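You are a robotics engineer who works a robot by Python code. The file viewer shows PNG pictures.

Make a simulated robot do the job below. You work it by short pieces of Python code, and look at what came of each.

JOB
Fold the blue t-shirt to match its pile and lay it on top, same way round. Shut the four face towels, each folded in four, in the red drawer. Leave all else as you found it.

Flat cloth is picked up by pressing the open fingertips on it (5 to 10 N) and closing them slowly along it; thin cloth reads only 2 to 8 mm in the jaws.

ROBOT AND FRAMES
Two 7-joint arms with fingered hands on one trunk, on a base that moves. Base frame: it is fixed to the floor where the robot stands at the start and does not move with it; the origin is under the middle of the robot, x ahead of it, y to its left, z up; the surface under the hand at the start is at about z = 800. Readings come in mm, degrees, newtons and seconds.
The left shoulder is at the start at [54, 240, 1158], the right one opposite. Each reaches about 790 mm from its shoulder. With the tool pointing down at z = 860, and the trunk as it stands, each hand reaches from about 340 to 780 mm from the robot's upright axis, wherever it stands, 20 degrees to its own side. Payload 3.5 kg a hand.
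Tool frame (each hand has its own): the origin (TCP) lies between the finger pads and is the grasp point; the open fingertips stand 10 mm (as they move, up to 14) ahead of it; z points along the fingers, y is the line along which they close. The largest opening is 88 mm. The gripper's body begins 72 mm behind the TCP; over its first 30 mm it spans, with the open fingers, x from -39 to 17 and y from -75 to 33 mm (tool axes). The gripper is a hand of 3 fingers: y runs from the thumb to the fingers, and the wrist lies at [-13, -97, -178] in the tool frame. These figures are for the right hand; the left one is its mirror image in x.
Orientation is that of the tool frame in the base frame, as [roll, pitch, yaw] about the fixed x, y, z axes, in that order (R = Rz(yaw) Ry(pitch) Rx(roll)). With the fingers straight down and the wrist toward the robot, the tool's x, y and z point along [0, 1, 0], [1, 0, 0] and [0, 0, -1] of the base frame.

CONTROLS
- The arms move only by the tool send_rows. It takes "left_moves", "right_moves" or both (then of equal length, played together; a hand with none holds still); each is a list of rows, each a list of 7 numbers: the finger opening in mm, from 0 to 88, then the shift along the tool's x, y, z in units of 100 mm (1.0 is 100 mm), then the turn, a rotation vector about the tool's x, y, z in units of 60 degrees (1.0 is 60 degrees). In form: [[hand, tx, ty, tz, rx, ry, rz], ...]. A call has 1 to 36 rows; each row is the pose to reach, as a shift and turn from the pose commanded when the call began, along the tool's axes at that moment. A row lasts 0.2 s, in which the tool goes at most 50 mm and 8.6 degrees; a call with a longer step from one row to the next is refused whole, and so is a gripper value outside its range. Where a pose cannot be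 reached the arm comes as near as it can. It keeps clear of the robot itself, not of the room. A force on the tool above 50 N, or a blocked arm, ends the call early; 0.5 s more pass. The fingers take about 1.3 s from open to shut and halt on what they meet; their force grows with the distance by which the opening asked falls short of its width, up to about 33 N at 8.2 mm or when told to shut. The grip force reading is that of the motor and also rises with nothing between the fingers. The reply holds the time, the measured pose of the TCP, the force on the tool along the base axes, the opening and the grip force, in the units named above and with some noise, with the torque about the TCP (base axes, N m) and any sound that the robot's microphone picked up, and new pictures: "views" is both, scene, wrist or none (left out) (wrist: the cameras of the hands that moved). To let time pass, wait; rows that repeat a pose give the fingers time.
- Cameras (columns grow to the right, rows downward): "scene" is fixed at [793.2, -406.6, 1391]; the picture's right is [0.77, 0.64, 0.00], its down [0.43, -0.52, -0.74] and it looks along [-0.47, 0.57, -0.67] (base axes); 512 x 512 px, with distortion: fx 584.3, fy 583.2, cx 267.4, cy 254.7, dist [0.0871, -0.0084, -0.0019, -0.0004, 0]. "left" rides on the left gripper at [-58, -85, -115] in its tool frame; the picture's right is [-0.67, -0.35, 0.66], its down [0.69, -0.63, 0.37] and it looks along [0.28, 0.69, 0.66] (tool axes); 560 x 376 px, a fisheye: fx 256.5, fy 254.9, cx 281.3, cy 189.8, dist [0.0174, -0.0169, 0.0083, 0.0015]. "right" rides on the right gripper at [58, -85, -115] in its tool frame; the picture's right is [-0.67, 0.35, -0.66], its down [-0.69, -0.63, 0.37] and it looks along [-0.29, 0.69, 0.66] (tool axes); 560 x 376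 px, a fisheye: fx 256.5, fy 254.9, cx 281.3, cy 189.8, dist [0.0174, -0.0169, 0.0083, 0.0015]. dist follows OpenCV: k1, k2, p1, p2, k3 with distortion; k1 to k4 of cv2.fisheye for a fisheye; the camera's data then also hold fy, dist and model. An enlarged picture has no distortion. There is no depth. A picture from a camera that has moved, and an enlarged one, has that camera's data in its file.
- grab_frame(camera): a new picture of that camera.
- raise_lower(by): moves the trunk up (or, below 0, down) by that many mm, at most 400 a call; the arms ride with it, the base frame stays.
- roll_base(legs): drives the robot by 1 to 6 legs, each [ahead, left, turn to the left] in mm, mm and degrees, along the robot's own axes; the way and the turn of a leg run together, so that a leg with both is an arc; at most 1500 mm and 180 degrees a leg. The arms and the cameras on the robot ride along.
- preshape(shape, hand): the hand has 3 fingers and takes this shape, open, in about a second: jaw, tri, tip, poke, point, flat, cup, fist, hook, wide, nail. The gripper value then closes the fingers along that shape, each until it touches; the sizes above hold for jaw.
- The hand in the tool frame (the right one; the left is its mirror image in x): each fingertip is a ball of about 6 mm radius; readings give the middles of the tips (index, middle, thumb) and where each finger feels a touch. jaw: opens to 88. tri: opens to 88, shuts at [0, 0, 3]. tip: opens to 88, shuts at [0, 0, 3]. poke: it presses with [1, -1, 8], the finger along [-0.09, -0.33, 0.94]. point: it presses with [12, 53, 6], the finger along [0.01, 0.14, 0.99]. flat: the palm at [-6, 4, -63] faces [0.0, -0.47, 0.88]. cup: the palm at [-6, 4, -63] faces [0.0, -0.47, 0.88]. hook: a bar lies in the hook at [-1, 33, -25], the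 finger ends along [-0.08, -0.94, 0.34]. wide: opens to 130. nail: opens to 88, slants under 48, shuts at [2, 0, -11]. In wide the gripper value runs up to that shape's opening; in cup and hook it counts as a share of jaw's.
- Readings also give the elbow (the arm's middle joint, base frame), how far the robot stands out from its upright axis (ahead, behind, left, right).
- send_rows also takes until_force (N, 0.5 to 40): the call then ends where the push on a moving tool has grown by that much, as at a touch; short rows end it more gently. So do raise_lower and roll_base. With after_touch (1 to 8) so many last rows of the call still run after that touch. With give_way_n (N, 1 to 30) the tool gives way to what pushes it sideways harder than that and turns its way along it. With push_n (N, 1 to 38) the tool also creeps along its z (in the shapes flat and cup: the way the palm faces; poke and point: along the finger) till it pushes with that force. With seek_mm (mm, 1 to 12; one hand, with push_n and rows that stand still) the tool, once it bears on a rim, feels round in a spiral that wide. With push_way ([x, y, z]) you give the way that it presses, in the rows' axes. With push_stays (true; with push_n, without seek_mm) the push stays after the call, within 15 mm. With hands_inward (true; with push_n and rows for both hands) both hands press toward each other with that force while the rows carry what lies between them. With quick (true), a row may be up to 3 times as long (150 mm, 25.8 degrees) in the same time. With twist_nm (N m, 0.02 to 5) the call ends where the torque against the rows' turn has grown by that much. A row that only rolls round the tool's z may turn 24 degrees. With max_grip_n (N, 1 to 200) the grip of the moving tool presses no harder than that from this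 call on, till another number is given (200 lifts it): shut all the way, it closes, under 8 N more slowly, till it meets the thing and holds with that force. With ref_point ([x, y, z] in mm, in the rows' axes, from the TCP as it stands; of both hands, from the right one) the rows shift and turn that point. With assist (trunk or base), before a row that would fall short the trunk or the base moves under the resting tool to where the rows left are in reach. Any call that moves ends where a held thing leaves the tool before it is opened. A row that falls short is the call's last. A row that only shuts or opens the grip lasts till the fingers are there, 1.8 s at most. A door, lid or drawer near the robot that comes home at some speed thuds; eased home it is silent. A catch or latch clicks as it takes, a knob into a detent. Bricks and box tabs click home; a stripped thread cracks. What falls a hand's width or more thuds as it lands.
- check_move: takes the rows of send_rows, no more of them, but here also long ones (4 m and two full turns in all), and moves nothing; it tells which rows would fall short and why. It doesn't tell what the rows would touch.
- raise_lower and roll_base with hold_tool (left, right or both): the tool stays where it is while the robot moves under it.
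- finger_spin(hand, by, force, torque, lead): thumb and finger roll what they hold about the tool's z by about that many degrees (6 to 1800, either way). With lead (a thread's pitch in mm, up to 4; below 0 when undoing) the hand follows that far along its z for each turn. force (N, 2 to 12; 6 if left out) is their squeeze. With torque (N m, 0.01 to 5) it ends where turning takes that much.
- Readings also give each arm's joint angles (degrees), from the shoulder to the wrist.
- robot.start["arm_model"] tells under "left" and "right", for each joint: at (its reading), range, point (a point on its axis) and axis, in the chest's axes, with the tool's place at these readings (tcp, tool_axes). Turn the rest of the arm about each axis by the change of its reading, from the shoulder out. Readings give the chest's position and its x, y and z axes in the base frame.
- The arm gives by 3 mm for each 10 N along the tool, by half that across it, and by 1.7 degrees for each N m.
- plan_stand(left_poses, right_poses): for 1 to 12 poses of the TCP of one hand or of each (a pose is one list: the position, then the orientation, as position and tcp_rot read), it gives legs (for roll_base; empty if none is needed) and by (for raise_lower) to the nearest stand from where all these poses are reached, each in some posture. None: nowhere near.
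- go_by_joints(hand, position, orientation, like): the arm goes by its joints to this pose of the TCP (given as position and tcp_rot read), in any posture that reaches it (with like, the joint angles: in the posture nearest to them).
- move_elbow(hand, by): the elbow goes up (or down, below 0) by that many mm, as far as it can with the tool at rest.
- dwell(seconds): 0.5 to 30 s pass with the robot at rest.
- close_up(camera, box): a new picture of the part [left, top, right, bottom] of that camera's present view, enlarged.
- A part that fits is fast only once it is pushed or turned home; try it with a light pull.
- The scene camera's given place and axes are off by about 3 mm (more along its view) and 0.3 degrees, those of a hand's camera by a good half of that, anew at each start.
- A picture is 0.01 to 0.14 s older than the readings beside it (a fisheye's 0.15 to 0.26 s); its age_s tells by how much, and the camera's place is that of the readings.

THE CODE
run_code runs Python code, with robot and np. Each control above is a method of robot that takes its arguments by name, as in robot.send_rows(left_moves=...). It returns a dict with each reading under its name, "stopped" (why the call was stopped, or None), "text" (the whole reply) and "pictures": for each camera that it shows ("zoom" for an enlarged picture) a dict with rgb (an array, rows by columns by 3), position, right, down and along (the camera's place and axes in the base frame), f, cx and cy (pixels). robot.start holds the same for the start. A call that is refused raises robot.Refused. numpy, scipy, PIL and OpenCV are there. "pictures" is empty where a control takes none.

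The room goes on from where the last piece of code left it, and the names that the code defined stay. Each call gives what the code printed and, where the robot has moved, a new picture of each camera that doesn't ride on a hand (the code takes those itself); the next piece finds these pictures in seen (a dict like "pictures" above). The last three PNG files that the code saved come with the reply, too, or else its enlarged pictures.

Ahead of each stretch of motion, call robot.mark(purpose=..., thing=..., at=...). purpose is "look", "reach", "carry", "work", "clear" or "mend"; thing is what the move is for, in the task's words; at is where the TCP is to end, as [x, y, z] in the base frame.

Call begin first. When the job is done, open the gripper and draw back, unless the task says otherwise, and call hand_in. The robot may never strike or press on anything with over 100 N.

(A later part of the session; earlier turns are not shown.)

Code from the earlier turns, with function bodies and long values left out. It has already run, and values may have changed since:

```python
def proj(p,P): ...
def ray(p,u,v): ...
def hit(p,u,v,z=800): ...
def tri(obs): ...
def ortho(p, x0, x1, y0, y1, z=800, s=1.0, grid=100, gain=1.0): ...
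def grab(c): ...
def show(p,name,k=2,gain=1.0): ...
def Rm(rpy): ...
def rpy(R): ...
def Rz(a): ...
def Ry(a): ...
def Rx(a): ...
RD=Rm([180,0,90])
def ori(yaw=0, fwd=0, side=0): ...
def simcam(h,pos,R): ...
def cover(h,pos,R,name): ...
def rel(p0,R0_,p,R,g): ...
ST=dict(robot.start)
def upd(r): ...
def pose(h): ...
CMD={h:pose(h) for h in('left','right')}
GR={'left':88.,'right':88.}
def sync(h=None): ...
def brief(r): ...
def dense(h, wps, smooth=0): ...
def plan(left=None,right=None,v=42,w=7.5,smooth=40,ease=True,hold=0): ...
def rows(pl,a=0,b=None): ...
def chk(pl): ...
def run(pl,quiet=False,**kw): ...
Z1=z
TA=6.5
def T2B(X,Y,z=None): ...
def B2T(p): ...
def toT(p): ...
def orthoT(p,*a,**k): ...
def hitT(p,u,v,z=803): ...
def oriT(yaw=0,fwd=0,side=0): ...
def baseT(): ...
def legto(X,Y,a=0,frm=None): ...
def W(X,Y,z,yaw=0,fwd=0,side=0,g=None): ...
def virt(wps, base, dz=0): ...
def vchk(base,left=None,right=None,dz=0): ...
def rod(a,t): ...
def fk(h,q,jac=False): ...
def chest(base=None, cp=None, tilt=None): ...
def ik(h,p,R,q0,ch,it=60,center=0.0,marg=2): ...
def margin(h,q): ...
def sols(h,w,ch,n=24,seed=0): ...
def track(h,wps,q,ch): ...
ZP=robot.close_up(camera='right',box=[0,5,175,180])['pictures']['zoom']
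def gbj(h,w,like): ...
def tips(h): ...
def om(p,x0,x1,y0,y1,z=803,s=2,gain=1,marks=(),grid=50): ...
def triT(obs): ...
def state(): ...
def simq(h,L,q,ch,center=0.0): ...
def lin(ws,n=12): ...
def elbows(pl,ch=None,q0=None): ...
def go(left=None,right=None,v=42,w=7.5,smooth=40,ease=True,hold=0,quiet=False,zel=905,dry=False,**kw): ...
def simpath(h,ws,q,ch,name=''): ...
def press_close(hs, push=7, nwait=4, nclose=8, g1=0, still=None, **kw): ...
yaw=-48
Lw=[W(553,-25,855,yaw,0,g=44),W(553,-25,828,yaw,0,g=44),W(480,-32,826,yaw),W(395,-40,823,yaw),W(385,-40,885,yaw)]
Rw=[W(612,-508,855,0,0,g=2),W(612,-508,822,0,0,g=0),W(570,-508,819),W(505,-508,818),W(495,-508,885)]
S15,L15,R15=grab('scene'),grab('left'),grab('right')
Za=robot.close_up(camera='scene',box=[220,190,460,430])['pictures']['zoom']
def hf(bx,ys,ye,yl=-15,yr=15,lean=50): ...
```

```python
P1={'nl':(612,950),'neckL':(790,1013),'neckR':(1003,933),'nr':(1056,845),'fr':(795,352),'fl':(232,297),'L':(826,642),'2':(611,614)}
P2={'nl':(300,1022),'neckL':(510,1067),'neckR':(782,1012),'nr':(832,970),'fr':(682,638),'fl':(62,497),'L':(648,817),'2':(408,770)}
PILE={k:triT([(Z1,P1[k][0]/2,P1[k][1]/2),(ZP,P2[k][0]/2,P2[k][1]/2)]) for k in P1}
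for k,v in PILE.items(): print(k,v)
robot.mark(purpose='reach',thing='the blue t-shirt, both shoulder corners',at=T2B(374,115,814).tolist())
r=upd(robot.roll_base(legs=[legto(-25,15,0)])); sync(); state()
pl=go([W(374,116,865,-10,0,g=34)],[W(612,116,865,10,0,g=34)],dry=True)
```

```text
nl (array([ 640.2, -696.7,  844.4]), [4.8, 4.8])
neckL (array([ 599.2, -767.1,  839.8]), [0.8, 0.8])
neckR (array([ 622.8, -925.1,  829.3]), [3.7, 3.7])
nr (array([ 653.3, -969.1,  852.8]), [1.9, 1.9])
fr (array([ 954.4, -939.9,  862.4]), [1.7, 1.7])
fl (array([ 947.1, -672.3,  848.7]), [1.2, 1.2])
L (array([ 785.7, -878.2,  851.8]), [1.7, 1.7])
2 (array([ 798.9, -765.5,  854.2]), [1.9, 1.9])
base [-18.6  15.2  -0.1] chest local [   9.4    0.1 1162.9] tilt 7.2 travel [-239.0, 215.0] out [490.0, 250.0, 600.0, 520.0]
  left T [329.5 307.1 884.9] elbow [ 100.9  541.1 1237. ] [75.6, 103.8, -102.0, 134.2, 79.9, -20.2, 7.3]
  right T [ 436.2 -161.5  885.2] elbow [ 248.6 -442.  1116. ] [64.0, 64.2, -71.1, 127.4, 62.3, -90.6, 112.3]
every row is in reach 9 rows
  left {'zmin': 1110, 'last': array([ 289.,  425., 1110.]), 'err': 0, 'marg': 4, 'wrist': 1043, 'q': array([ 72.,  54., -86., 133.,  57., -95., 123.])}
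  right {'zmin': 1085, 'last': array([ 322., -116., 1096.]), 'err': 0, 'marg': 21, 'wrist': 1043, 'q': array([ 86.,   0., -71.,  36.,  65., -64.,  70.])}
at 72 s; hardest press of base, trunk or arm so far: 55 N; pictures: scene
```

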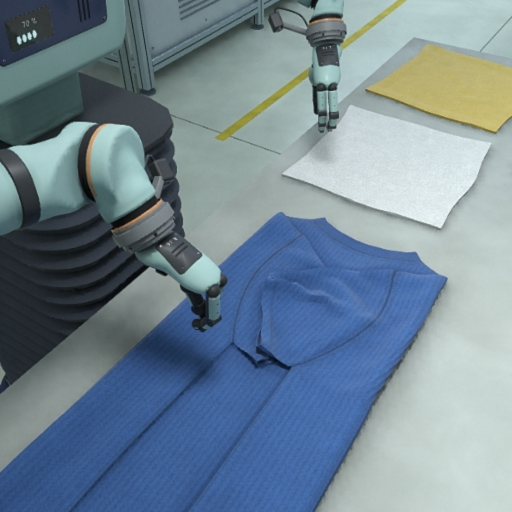

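```python
pl=go([W(371,117,865,-25,0,g=34),W(371,117,810,-25)],[W(608,117,865,25,0,g=34),W(608,117,810,25)],dry=True)
r=go([W(371,117,858,-25,0,g=34)],[W(608,117,858,25,0,g=34)]); state()
L16,R16=grab('left'),grab('right')
om(L16,280,530,-50,250,z=812,s=2.5,marks=tips('left')).save('a.png')
om(R16,480,730,-50,250,z=812,s=2.5,gain=1.5,marks=tips('right')).save('b.png')
```

```text
every row is in reach 10 rows
  left {'zmin': 1084, 'last': array([ 269.,  440., 1084.]), 'err': 0, 'marg': 5, 'wrist': 988, 'q': array([ 65.,  55., -89., 127.,  41., -74., 101.])}
  right {'zmin': 1071, 'last': array([ 309., -105., 1071.]), 'err': 0, 'marg': 20, 'wrist': 988, 'q': array([ 81.,  -3., -71.,  25.,  69., -47.,  41.])}
t=76.6 stop=None
 L p=[355.0, 157.6, 858.3] rot=[179.8, 0.1, 71.4] F=[-0.6, 1.5, 1.5] open=33.8 gf=0.0
 R p=[591.4, 185.5, 858.3] rot=[180.0, -0.2, 121.4] F=[1.1, 0.9, -1.7] open=13.2 gf=0.1
 left joints allow a turn about the tool's z of: [40.0, -40.0]
 right joints allow a turn about the tool's z of: [30.0, -20.0]
 hardest press of base, trunk or arm so far: 55 N
 stops so far: 1
base [-18.6  15.1  -0.1] chest local [  10.7    0.8 1163. ] tilt 7.3 travel [-239.0, 215.0] out [670.0, 250.0, 500.0, 310.0]
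  left T [370.6 116.4 858.3] elbow [ 272.2  446.  1111. ] [68.8, 58.6, -84.7, 134.1, 49.5, -79.0, 102.2]
  right T [608.6 117.4 858.3] elbow [ 328.9 -143.2 1089. ] [83.3, 5.1, -69.8, 42.2, 68.5, -57.7, 52.3]
at 77 s; hardest press of base, trunk or arm so far: 55 N; pictures: scene, a.png, b.png
```

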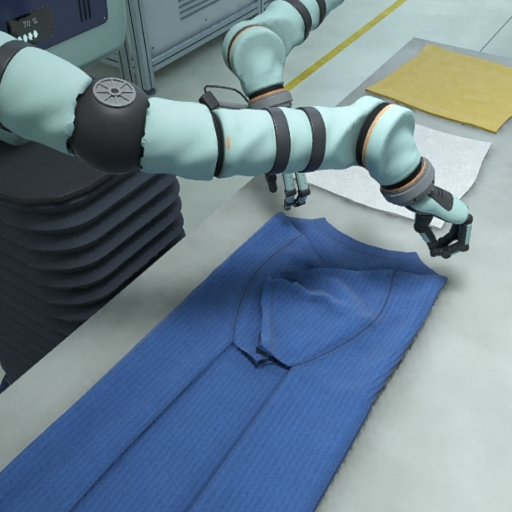

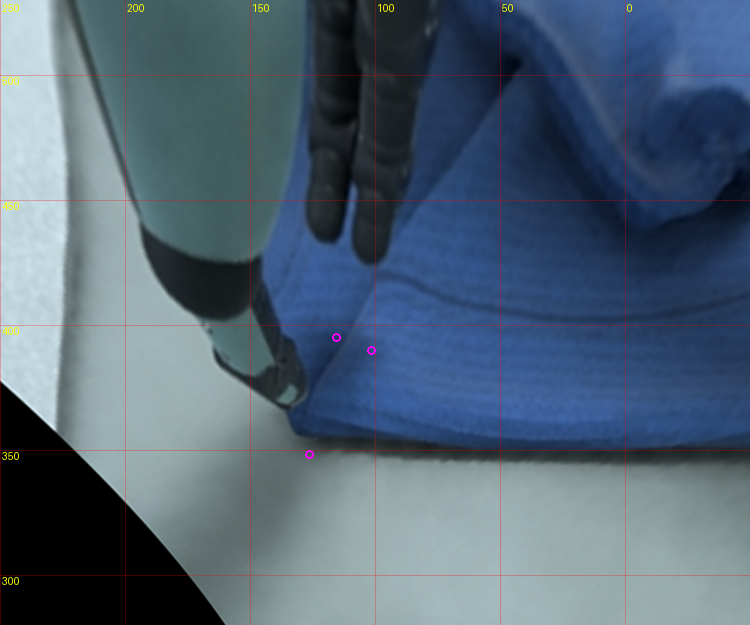

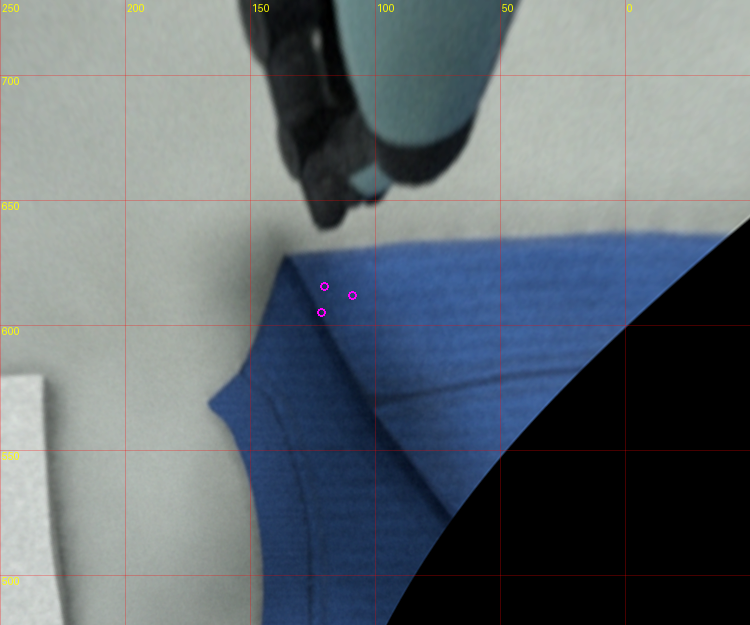

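```python
print(ST['right_fingertips']); show(R16,'a.png',gain=1.6)
robot.mark(purpose='mend',thing='the right fingers, opened to free them',at=ST['right_position'])
r=upd(robot.send_rows(right_moves=[[70,0,0,0,0,0,0]])); GR['right']=70; brief(r); print(ST['right_fingertips'])
show(grab('right'),'b.png',gain=1.6)
```

```text
[[5.2, -1.6, -3.7], [-8.8, -0.5, -7.0], [-0.3, 7.5, -6.6]]
t=82.9 stop=None
 L p=[355.0, 157.8, 858.2] rot=[179.8, 0.1, 71.3] F=[-0.6, 0.1, 1.0] open=33.8 gf=0.1
 R p=[590.1, 185.1, 858.9] rot=[179.8, -0.2, 121.4] F=[0.7, 1.7, -1.5] open=13.9 gf=0.1
 right joints allow a turn about the tool's z of: [30.0, -30.0]
 hardest press of base, trunk or arm so far: 55 N
 stops so far: 1
[[4.6, -1.9, -3.1], [-8.7, 1.9, -7.2], [-0.3, 7.5, -6.6]]
at 83 s; hardest press of base, trunk or arm so far: 55 N; pictures: scene, a.png, b.png
```

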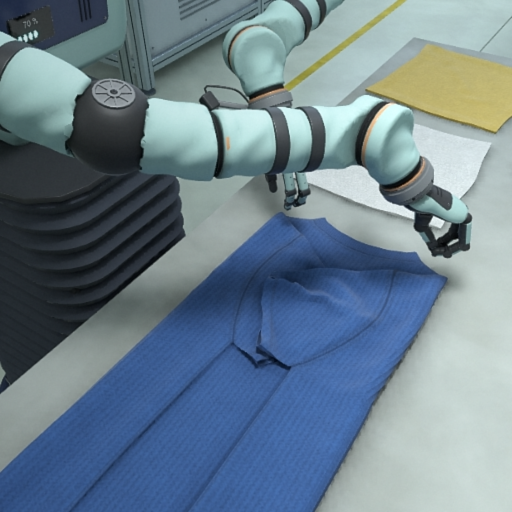

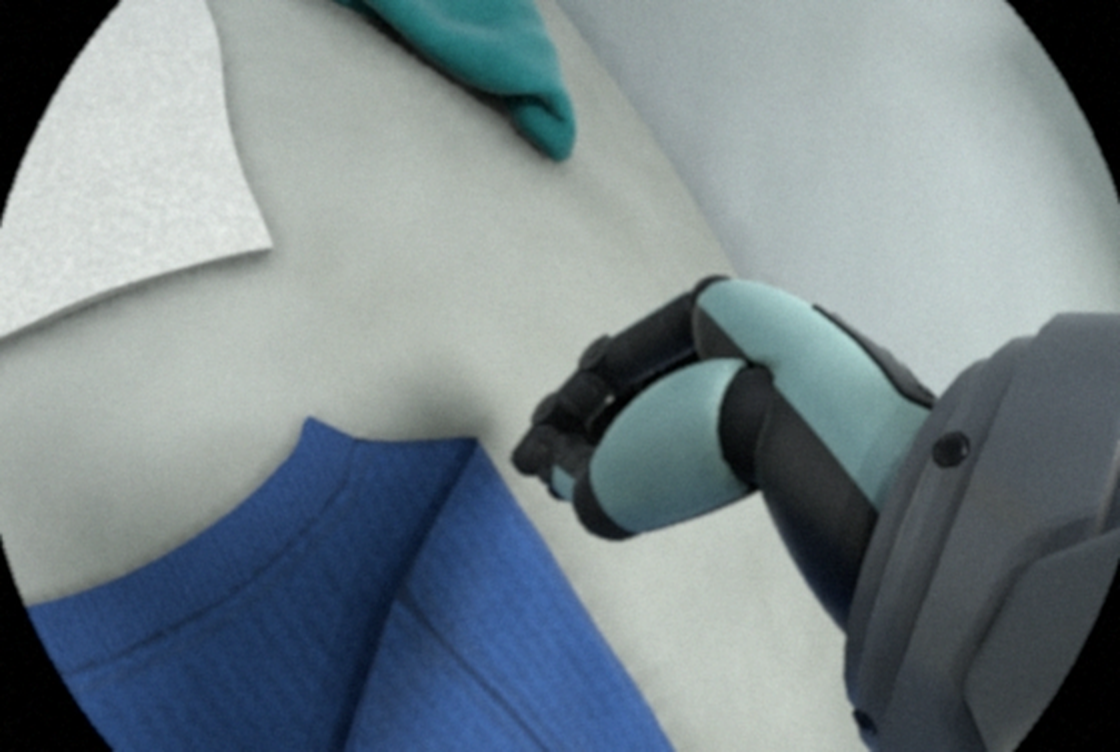

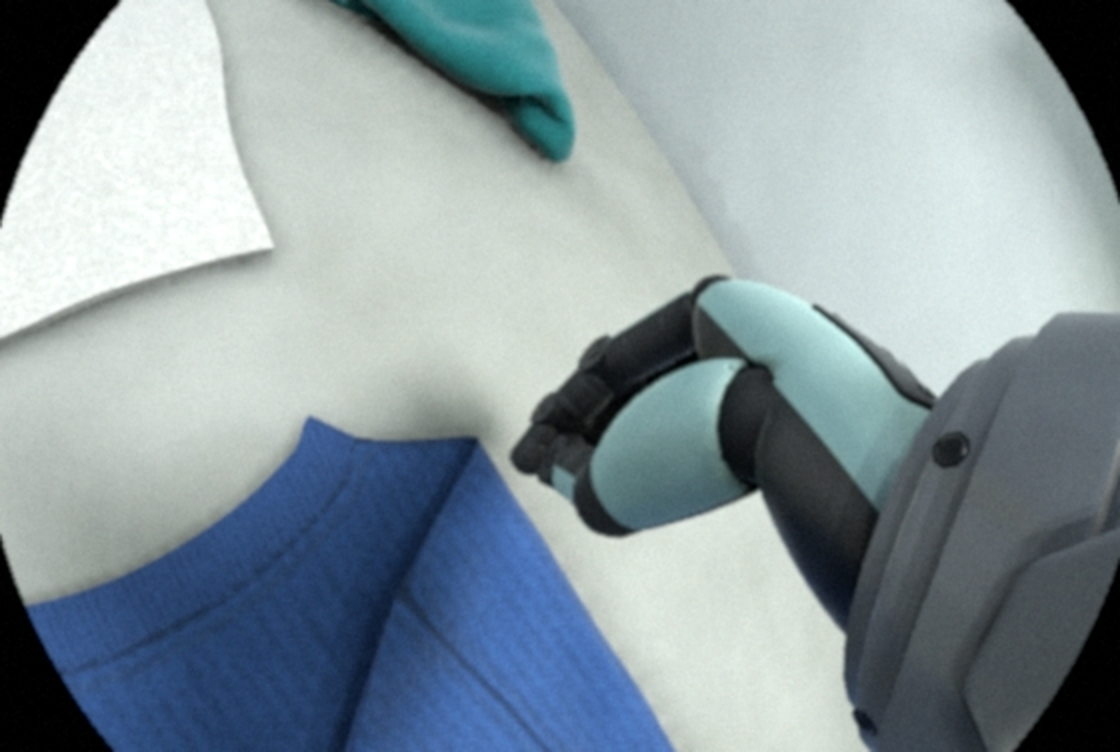

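```python
r=upd(robot.preshape(shape='flat',hand='right')); brief(r); print(ST['right_fingertips'],ST['right_shape'])
show(grab('right'),'b.png',gain=1.6)
```

```text
t=85.9 stop=None
 L p=[355.0, 157.9, 858.2] rot=[179.8, 0.1, 71.3] F=[-0.3, -0.2, 0.7] open=33.8 gf=0.0
 R p=[590.1, 185.2, 858.9] rot=[179.8, -0.2, 121.4] F=[0.2, 1.5, -1.4] open=80.6 gf=0.1
 hardest press of base, trunk or arm so far: 55 N
 stops so far: 1
[[12.7, 76.1, -15.3], [-9.2, 87.7, -14.2], [39.6, 43.1, -36.2]] flat
at 86 s; hardest press of base, trunk or arm so far: 55 N; pictures: scene, b.png
```

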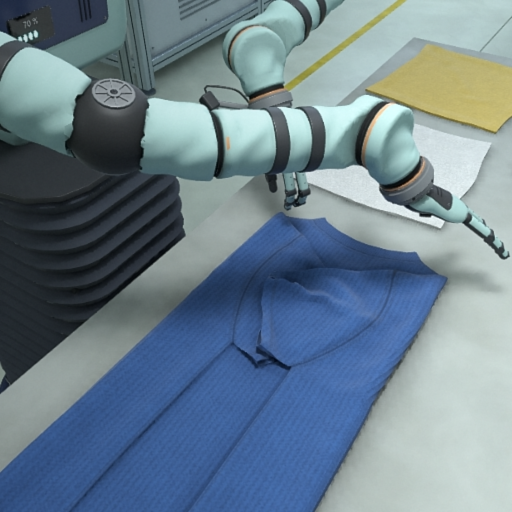

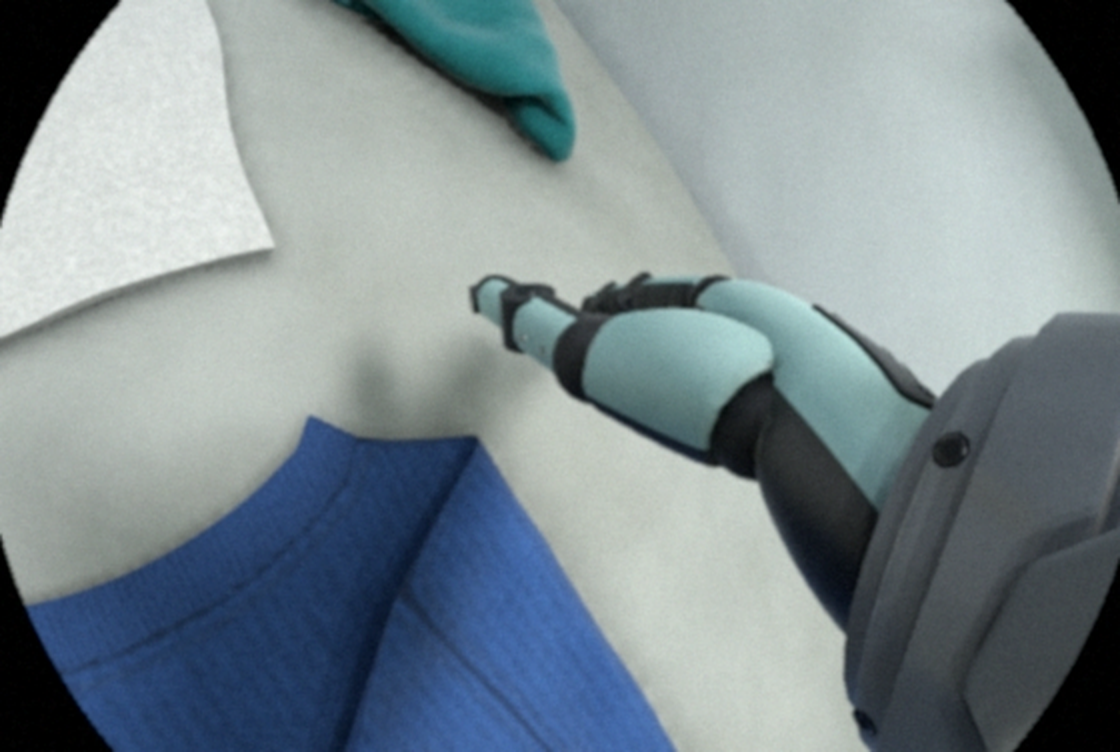

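```python
r=upd(robot.preshape(shape='jaw',hand='right')); sync(); GR['right']=88; print(ST['right_fingertips'])
robot.mark(purpose='reach',thing='the blue t-shirt, both shoulder corners',at=T2B(377,110,814).tolist())
r=go([W(377,110,842,-25,0,g=36),W(377,110,823,-25,0,g=36)],[W(603,106,842,25,0,g=36),W(603,106,823,25,0,g=36)],hold=1); print(ST['right_fingertips'],ST['left_fingertips'])
r=press_close(['left','right'],push=7,nwait=5,still={'left':'fingers','right':'thumb'},max_grip_n=18)
print(ST['right_fingertips'],ST['left_fingertips'])
L17,R17=grab('left'),grab('right'); state()
show(L17,'a.png');show(R17,'b.png',gain=1.5)
```

```text
[[5.6, 50.2, 1.9], [-8.9, 51.7, 2.5], [6.9, -42.6, 4.7]]
t=88.8 stop=None
 L p=[362.6, 152.2, 822.8] rot=[-179.8, -0.1, 71.3] F=[-0.9, -0.2, 0.7] open=35.3 gf=0.0
 R p=[587.1, 172.5, 823.5] rot=[-179.7, 0.3, 121.4] F=[1.0, 0.4, -0.5] open=34.8 gf=0.0
 left joints allow a turn about the tool's z of: [50.0, -50.0]
 right joints allow a turn about the tool's z of: [30.0, -20.0]
 hardest press of base, trunk or arm so far: 55 N
 stops so far: 1
[[4.8, 24.0, 3.2], [-8.9, 23.8, 3.3], [-0.1, -24.6, 2.8]] [[-6.1, 23.7, 4.3], [8.8, 23.7, 2.8], [-0.5, -24.9, 2.9]]
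t=92.1 stop=None
 L p=[376.9, 147.1, 812.3] rot=[-180.0, -0.1, 71.3] F=[-2.1, 0.9, 8.8] open=8.4 gf=18.2
 R p=[573.3, 165.3, 811.6] rot=[-180.0, 0.3, 121.4] F=[1.9, 2.2, 8.9] open=8.2 gf=17.6
 left joints allow a turn about the tool's z of: [50.0, -60.0]
 right joints allow a turn about the tool's z of: [40.0, -30.0]
 hardest press of base, trunk or arm so far: 55 N
 stops so far: 1
[[4.1, 10.9, 2.4], [-9.5, 8.0, 2.4], [1.9, -1.6, -0.2]] [[-5.9, 8.1, 3.0], [9.2, 6.7, 0.4], [-2.3, -4.8, 0.4]]
base [-18.6  15.1  -0.1] chest local [   8.5    0.3 1163.1] tilt 7.2 travel [-239.0, 215.0] out [650.0, 250.0, 480.0, 300.0]
  left T [391.1 103.5 812.3] elbow [ 277.2  427.4 1079. ] [64.8, 52.5, -85.7, 123.7, 43.7, -73.7, 98.3]
  right T [588.3  99.3 811.6] elbow [ 324.2 -166.8 1060. ] [77.1, 7.9, -72.2, 48.7, 61.4, -55.6, 57.2]
at 92 s; hardest press of base, trunk or arm so far: 55 N; pictures: scene, a.png, b.png
```

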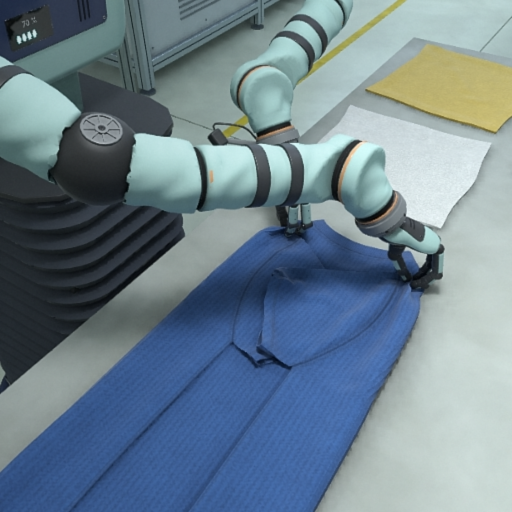

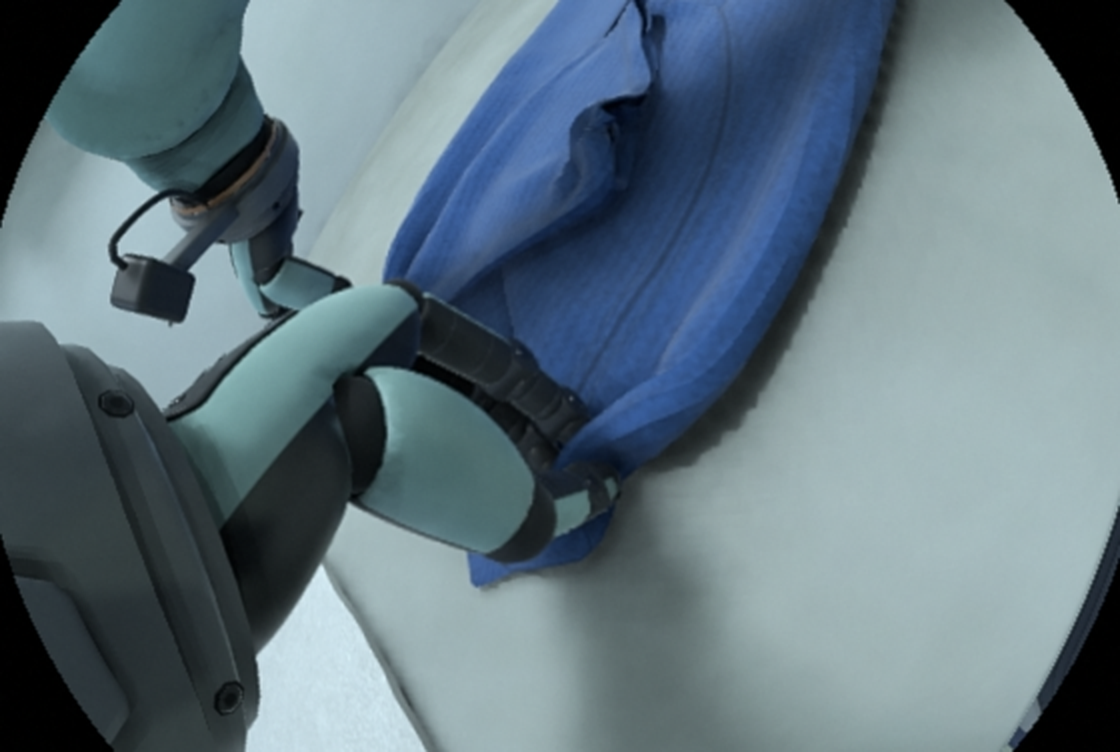

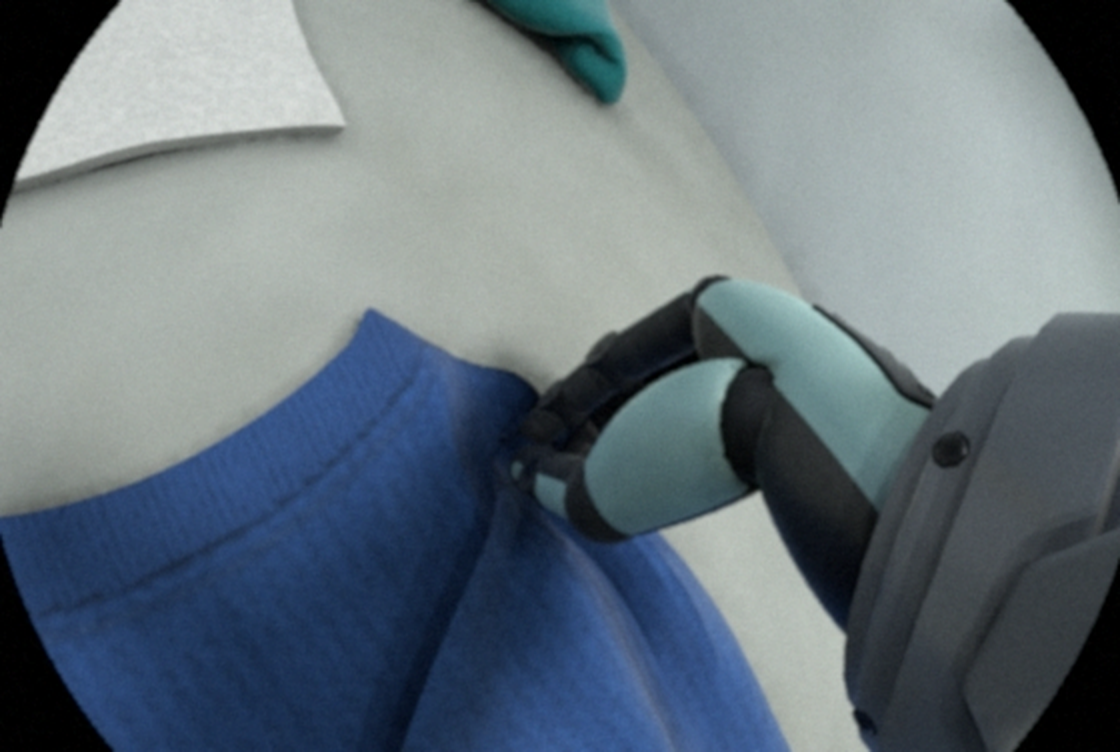

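```python
def Wl(X,Y,z,yaw,s,g=None): return (T2B(X,Y,z),Rz(TA)@Rx(s)@Rz(yaw)@RD,g)
robot.mark(purpose='work',thing='the blue t-shirt, folded in half, shoulders to the hem',at=T2B(391,-492,842).tolist())
A=[(98,850,0),(75,915,4),(30,990,10),(-24,1046,16)]
B=[(-425,985,36),(-470,915,45),(-490,860,50),(-492,842,50)]
pl=go([Wl(391,y+3,z,-25,s) for y,z,s in A],[Wl(589,y,z,25,s) for y,z,s in A],v=36,dry=True); E=elbows(pl)
for h,X,yaw in(('left',391,-25),('right',589,25)):
    simpath(h,[Wl(X,-369,1046,yaw,16)]+[Wl(X,y,z,yaw,s) for y,z,s in B]+[Wl(X,-540,880,yaw,35)],E[h]['q'],chest((-18.6,-330,0)))
print(vchk((-18.6,-330,0),left=[Wl(391,-369,1046,-25,16)]+[Wl(391,y,z,-25,s) for y,z,s in B]))
```

```text
every row is in reach 9 rows
  left {'zmin': 1087, 'last': array([ 339.,  264., 1264.]), 'err': 0, 'marg': 15, 'wrist': 1004, 'q': array([ 110.,   32.,  -78.,  112.,  106., -107.,  109.])}
  right {'zmin': 1067, 'last': array([ 325., -338., 1146.]), 'err': 0, 'marg': 32, 'wrist': 1004, 'q': array([ 81.,  44., -55.,  86.,  88., -68.,  57.])}
 left {'zmin': 1028, 'last': array([ 256., -316., 1159.]), 'err': 177, 'marg': 2, 'wrist': 989, 'q': array([ 109.,  -21., -103.,   46.,  109.,  -98.,   89.])}
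 right {'zmin': 967, 'last': array([ 229., -756., 1018.]), 'err': 0, 'marg': 38, 'wrist': 916, 'q': array([ 45.,  48., -33.,  72., 114., -48.,  -2.])}
left: left hand would fall short: row 1, 2, 3, 4, 5 (row 1: the arm would meet the other arm; short by 95.0 mm and 5.0 degrees; no clear posture reaches the last pose from here; it does with the base -71.0 mm ahead and -71.0 to the left and the trunk moved by -150.0; it does with the tool turned by [-11.0, -19.0, -21.0] degrees about
at 92 s; hardest press of base, trunk or arm so far: 55 N; pictures: scene
```

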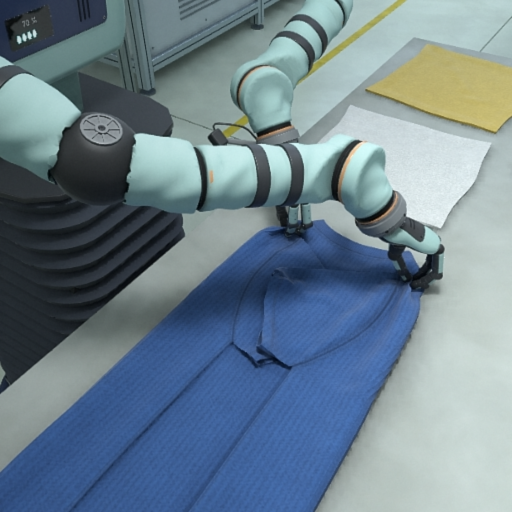

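```python
def vchk2(base,left,right,dz=0):
    r=robot.check_move(left_moves=[rel(*CMD['left'],w[0],w[1],GR['left']) for w in virt(left,base,dz)],right_moves=[rel(*CMD['right'],w[0],w[1],GR['right']) for w in virt(right,base,dz)])
    return '\n'.join(l[:300] for l in r['text'].split('\n') if 'fingertips at' not in l)
for ya,sa,ye in ((-185,18,-400),(-200,22,-420),(-170,20,-380)):
    A=[(96,850,0),(55,925,4),(-30,1005,9),(-110,1060,14),(ya,1088,sa)]
    B=[(-270,1055,sa+8),(-370,975,36),(-450,895,44),(-484,858,46),(-492,842,46)]
    print('apex',ya,sa,'to',ye)
    pl=go([Wl(391,y+3,z,-25,s) for y,z,s in A],[Wl(589,y,z,25,s) for y,z,s in A],v=36,dry=True); E=elbows(pl)
    for h,X,yaw in(('left',391,-25),('right',589,25)):
        q=E[h]['q']; w=Wl(X,ya,1088,yaw,sa); em=0
        for yb in np.linspace(15,ye,16): q,e,el=ik(h,w[0],w[1],q,chest((-18.6,yb,0))); em=max(em,e)
        print('   step',h,round(em),q,B2T(el))
        simpath(h,[w]+[Wl(X,y,z,yaw,s) for y,z,s in B]+[Wl(X,-530,880,yaw,30)],q,chest((-18.6,ye,0)),'   down')
```

```text
apex -185 18 to -400
every row is in reach 13 rows
  left {'zmin': 1087, 'last': array([ 298.,  100., 1268.]), 'err': 0, 'marg': 16, 'wrist': 1005, 'q': array([ 121.,    2.,  -74.,   70.,  111., -112.,   99.])}
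  right {'zmin': 1067, 'last': array([ 267., -428., 1165.]), 'err': 0, 'marg': 32, 'wrist': 1004, 'q': array([ 74.,  64., -45.,  86., 110., -69.,  35.])}
   step left 0 [  91.5   81.8  -60.7  134.9  110.3 -101.6   77.4] [ 210.2   79.  1251.3]
   down left {'zmin': 1112, 'last': array([ 318., -296., 1134.]), 'err': 0, 'marg': 9, 'wrist': 1003, 'q': array([  96.,   -2.,  -88.,   76.,   92., -113.,  104.])}
   step right 0 [104.8   1.6 -59.2  36.8  86.  -62.8  56.3] [ 322.9 -507.  1199.3]
   down right {'zmin': 981, 'last': array([ 265., -812., 1055.]), 'err': 0, 'marg': 29, 'wrist': 928, 'q': array([ 57.,  50., -55.,  79.,  99., -34.,  17.])}
apex -200 22 to -420
left hand would fall short: row 13, 14 (row 13: the arm would meet the robot's body; short by 7.0 mm and 1.0 degrees; no clear posture reaches the last pose from here; it does with the base -71.0 mm ahead and -71.0 to the left; it does with the tool turned by [-13.0, -6.0, -2.0] degrees about the base axes; with assist the robot looks for a place from which the rows are in reach) 14 rows
  left {'zmin': 1086, 'last': array([ 280.,   71., 1265.]), 'err': 0, 'marg': 16, 'wrist': 1004, 'q': array([ 123.,   -4.,  -74.,   60.,  113., -114.,   95.])}
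  right {'zmin': 1066, 'last': array([ 258., -437., 1158.]), 'err': 0, 'marg': 32, 'wrist': 1004, 'q': array([ 71.,  65., -43.,  84., 114., -67.,  31.])}
   step left 0 [  93.7   80.5  -63.1  134.9  111.3 -106.    78.9] [ 216.3   53.6 1255.3]
   down left {'zmin': 1113, 'last': array([ 327., -296., 1133.]), 'err': 0, 'marg': 9, 'wrist': 1003, 'q': array([  94.,    2.,  -88.,   82.,   92., -114.,  106.])}
   step right 0 [103.    3.  -59.1  39.9  84.4 -59.1  58. ] [ 327.3 -536.2 1192.6]
   down right {'zmin': 983, 'last': array([ 274., -824., 1062.]), 'err': 0, 'marg': 30, 'wrist': 928, 'q': array([ 60.,  49., -60.,  79.,  95., -31.,  22.])}
apex -170 20 to -380
every row is in reach 13 rows
  left {'zmin': 1087, 'last': array([ 302.,  109., 1273.]), 'err': 0, 'marg': 16, 'wrist': 1004, 'q': array([ 121.,    4.,  -75.,   73.,  113., -113.,  100.])}
  right {'zmin': 1067, 'last': array([ 270., -425., 1161.]), 'err': 0, 'marg': 32, 'wrist': 1004, 'q': array([ 74.,  62., -45.,  86., 109., -68.,  36.])}
   step left 0 [  94.2   79.8  -63.3  134.7  110.9 -104.2   79.8] [ 219.6   91.1 1255.8]
   down left {'zmin': 1110, 'last': array([ 308., -296., 1136.]), 'err': 0, 'marg': 10, 'wrist': 1003, 'q': array([  97.,   -6.,  -88.,   70.,   92., -110.,  102.])}
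   step right 0 [102.8   4.3 -59.   41.8  84.5 -61.8  58.7] [ 329.8 -502.4 1193.7]
   down right {'zmin': 979, 'last': array([ 256., -799., 1049.]), 'err': 0, 'marg': 32, 'wrist': 928, 'q': array([ 54.,  50., -51.,  78., 102., -36.,  13.])}
at 92 s; hardest press of base, trunk or arm so far: 55 N; pictures: scene
```

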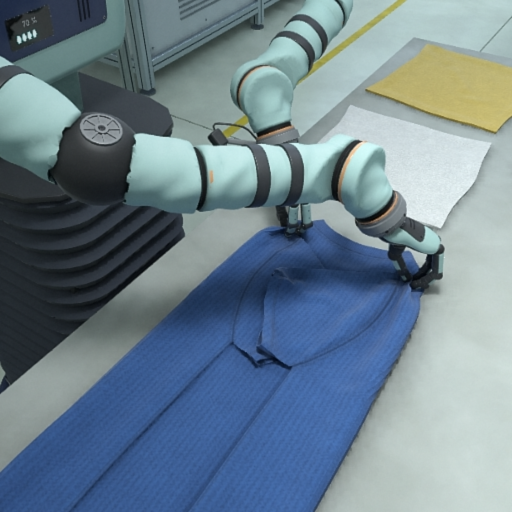

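```python
A=[(96,850,0),(55,925,4),(-30,1005,9),(-110,1060,14),(-185,1088,18)]
r=go([Wl(391,y+3,z,-25,s) for y,z,s in A],[Wl(589,y,z,25,s) for y,z,s in A],v=36)
S18=grab('scene'); show(S18,'a.png',k=1.6)
assert not r['stopped'] and ST['left_opening']>3 and ST['right_opening']>3
r=upd(robot.roll_base(legs=[legto(-20,-405,0)],hold_tool='both')); brief(r); sync(); state()
L18,R18=grab('left'),grab('right')
show(L18,'b.png');show(R18,'c.png',gain=1.5)
```

```text
t=96.2 stop=None
 L p=[412.0, -137.9, 1086.6] rot=[-172.0, -16.2, 70.3] F=[0.6, -0.2, -1.3] open=5.3 gf=18.0
 R p=[608.8, -119.1, 1086.5] rot=[172.5, -16.5, 122.6] F=[0.7, 1.3, -2.0] open=3.8 gf=18.2
 left joints allow a turn about the tool's z of: [80.0, 0.0]
 right joints allow a turn about the tool's z of: [110.0, -70.0]
 hardest press of base, trunk or arm so far: 55 N
 stops so far: 1
t=105.3 stop=None
 L p=[410.2, -125.7, 1086.5] rot=[-171.9, -16.2, 71.5] F=[0.5, 0.1, -1.4] open=5.3 gf=18.1
 R p=[608.1, -103.8, 1086.8] rot=[172.4, -16.3, 123.4] F=[1.0, 0.8, -1.2] open=3.8 gf=17.9
 hardest press of base, trunk or arm so far: 55 N
 stops so far: 1
base [ -15.6 -401.1    0.7] chest local [   8.6    3.2 1164.2] tilt 7.2 travel [-241.0, 214.0] out [660.0, 250.0, 550.0, 310.0]
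  left T [ 393.3 -171.3 1086.5] elbow [ 202.    85.7 1250. ] [89.6, 82.9, -58.7, 135.1, 110.7, -102.4, 77.1]
  right T [ 592.4 -172.  1086.8] elbow [ 322.1 -494.6 1200. ] [105.1, -0.2, -56.8, 33.8, 85.0, -63.0, 54.4]
at 106 s; hardest press of base, trunk or arm so far: 55 N; pictures: scene, a.png, b.png, c.png
```

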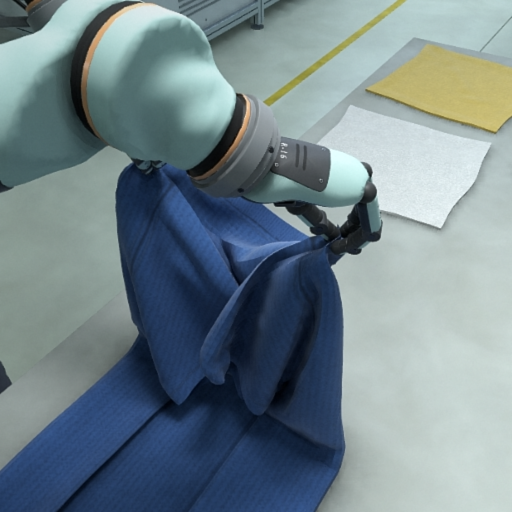

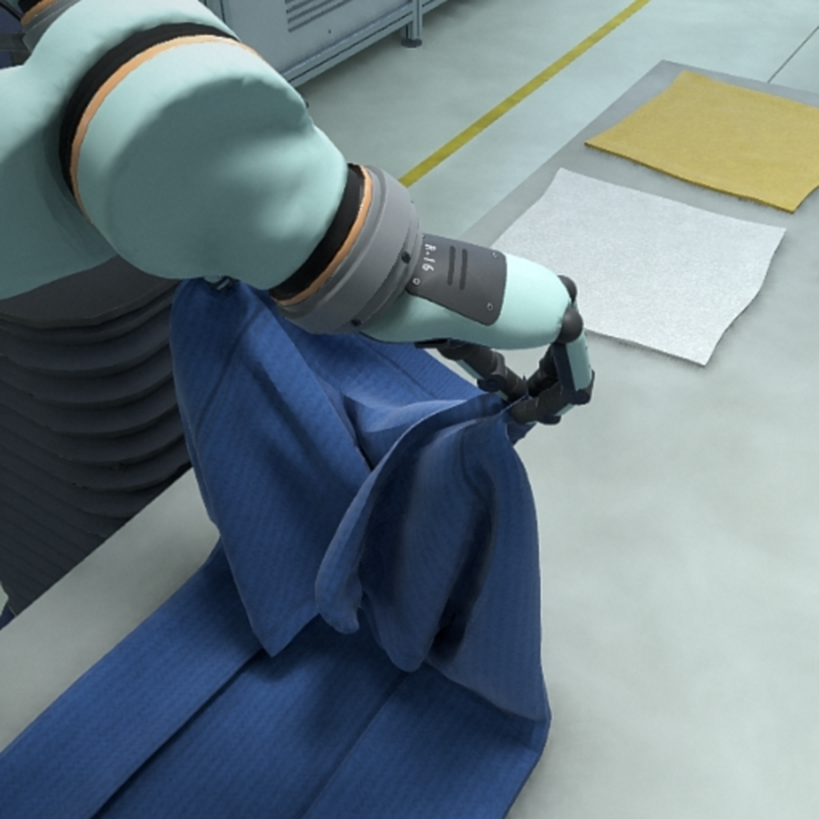

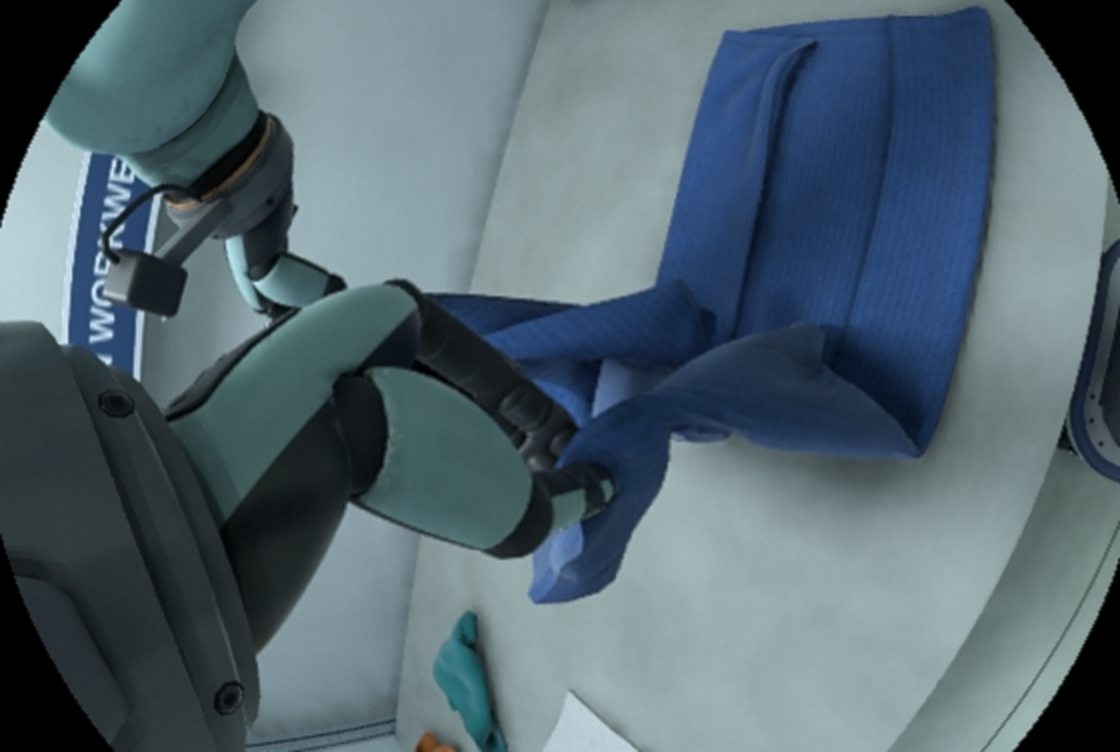

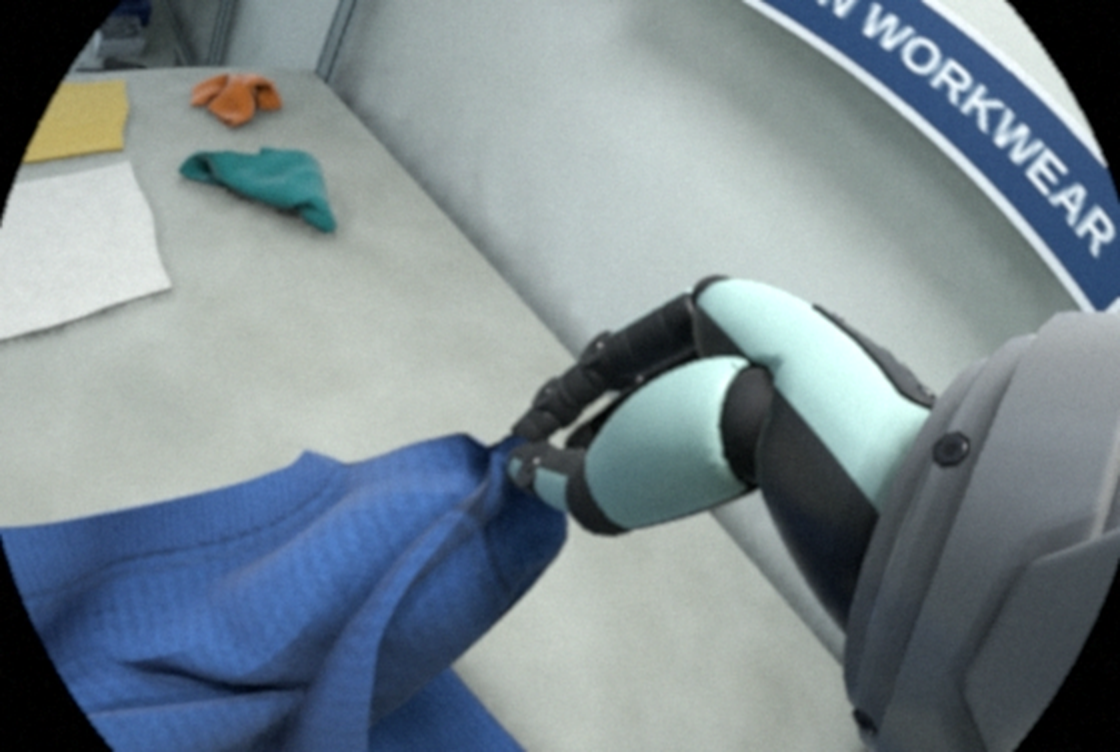

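```python
B=[(-270,1055,26),(-370,975,36),(-445,900,44),(-474,868,46)]
Lw=[Wl(x,y,z,-25,s) for (y,z,s),x in zip(B,(389,388,388,388))]; Rw=[Wl(x,y,z,25,s) for (y,z,s),x in zip(B,(604,610,612,612))]
r=go(Lw,Rw,v=38); state()
S19,L19,R19=grab('scene'),grab('left'),grab('right')
om(S19,200,900,-600,100,z=812,s=1.3,grid=100).save('a.png')
show(L19,'b.png');show(R19,'c.png',gain=1.5)
```

```text
t=112.4 stop=None
 L p=[440.1, -429.0, 868.0] rot=[-156.5, -40.6, 62.6] F=[0.2, 0.2, -0.6] open=5.3 gf=18.2
 R p=[661.6, -403.5, 867.3] rot=[156.2, -41.0, 130.6] F=[-0.8, 3.3, -0.4] open=3.8 gf=18.5
 left joints allow a turn about the tool's z of: [100.0, -20.0]
 right joints allow a turn about the tool's z of: [0.0, -30.0]
 hardest press of base, trunk or arm so far: 55 N
 stops so far: 1
base [ -15.6 -401.     0.7] chest local [   8.6   -0.3 1164. ] tilt 7.2 travel [-241.0, 214.0] out [670.0, 250.0, 310.0, 440.0]
  left T [ 388.7 -476.1  868. ] elbow [ 316.4 -296.7 1131. ] [95.7, -3.4, -93.3, 76.6, 102.5, -126.6, 107.5]
  right T [ 611.7 -475.8  867.3] elbow [ 265.4 -753.9  991. ] [49.1, 34.1, -38.4, 66.4, 112.4, -36.1, -3.8]
at 113 s; hardest press of base, trunk or arm so far: 55 N; pictures: scene, a.png, b.png, c.png
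```

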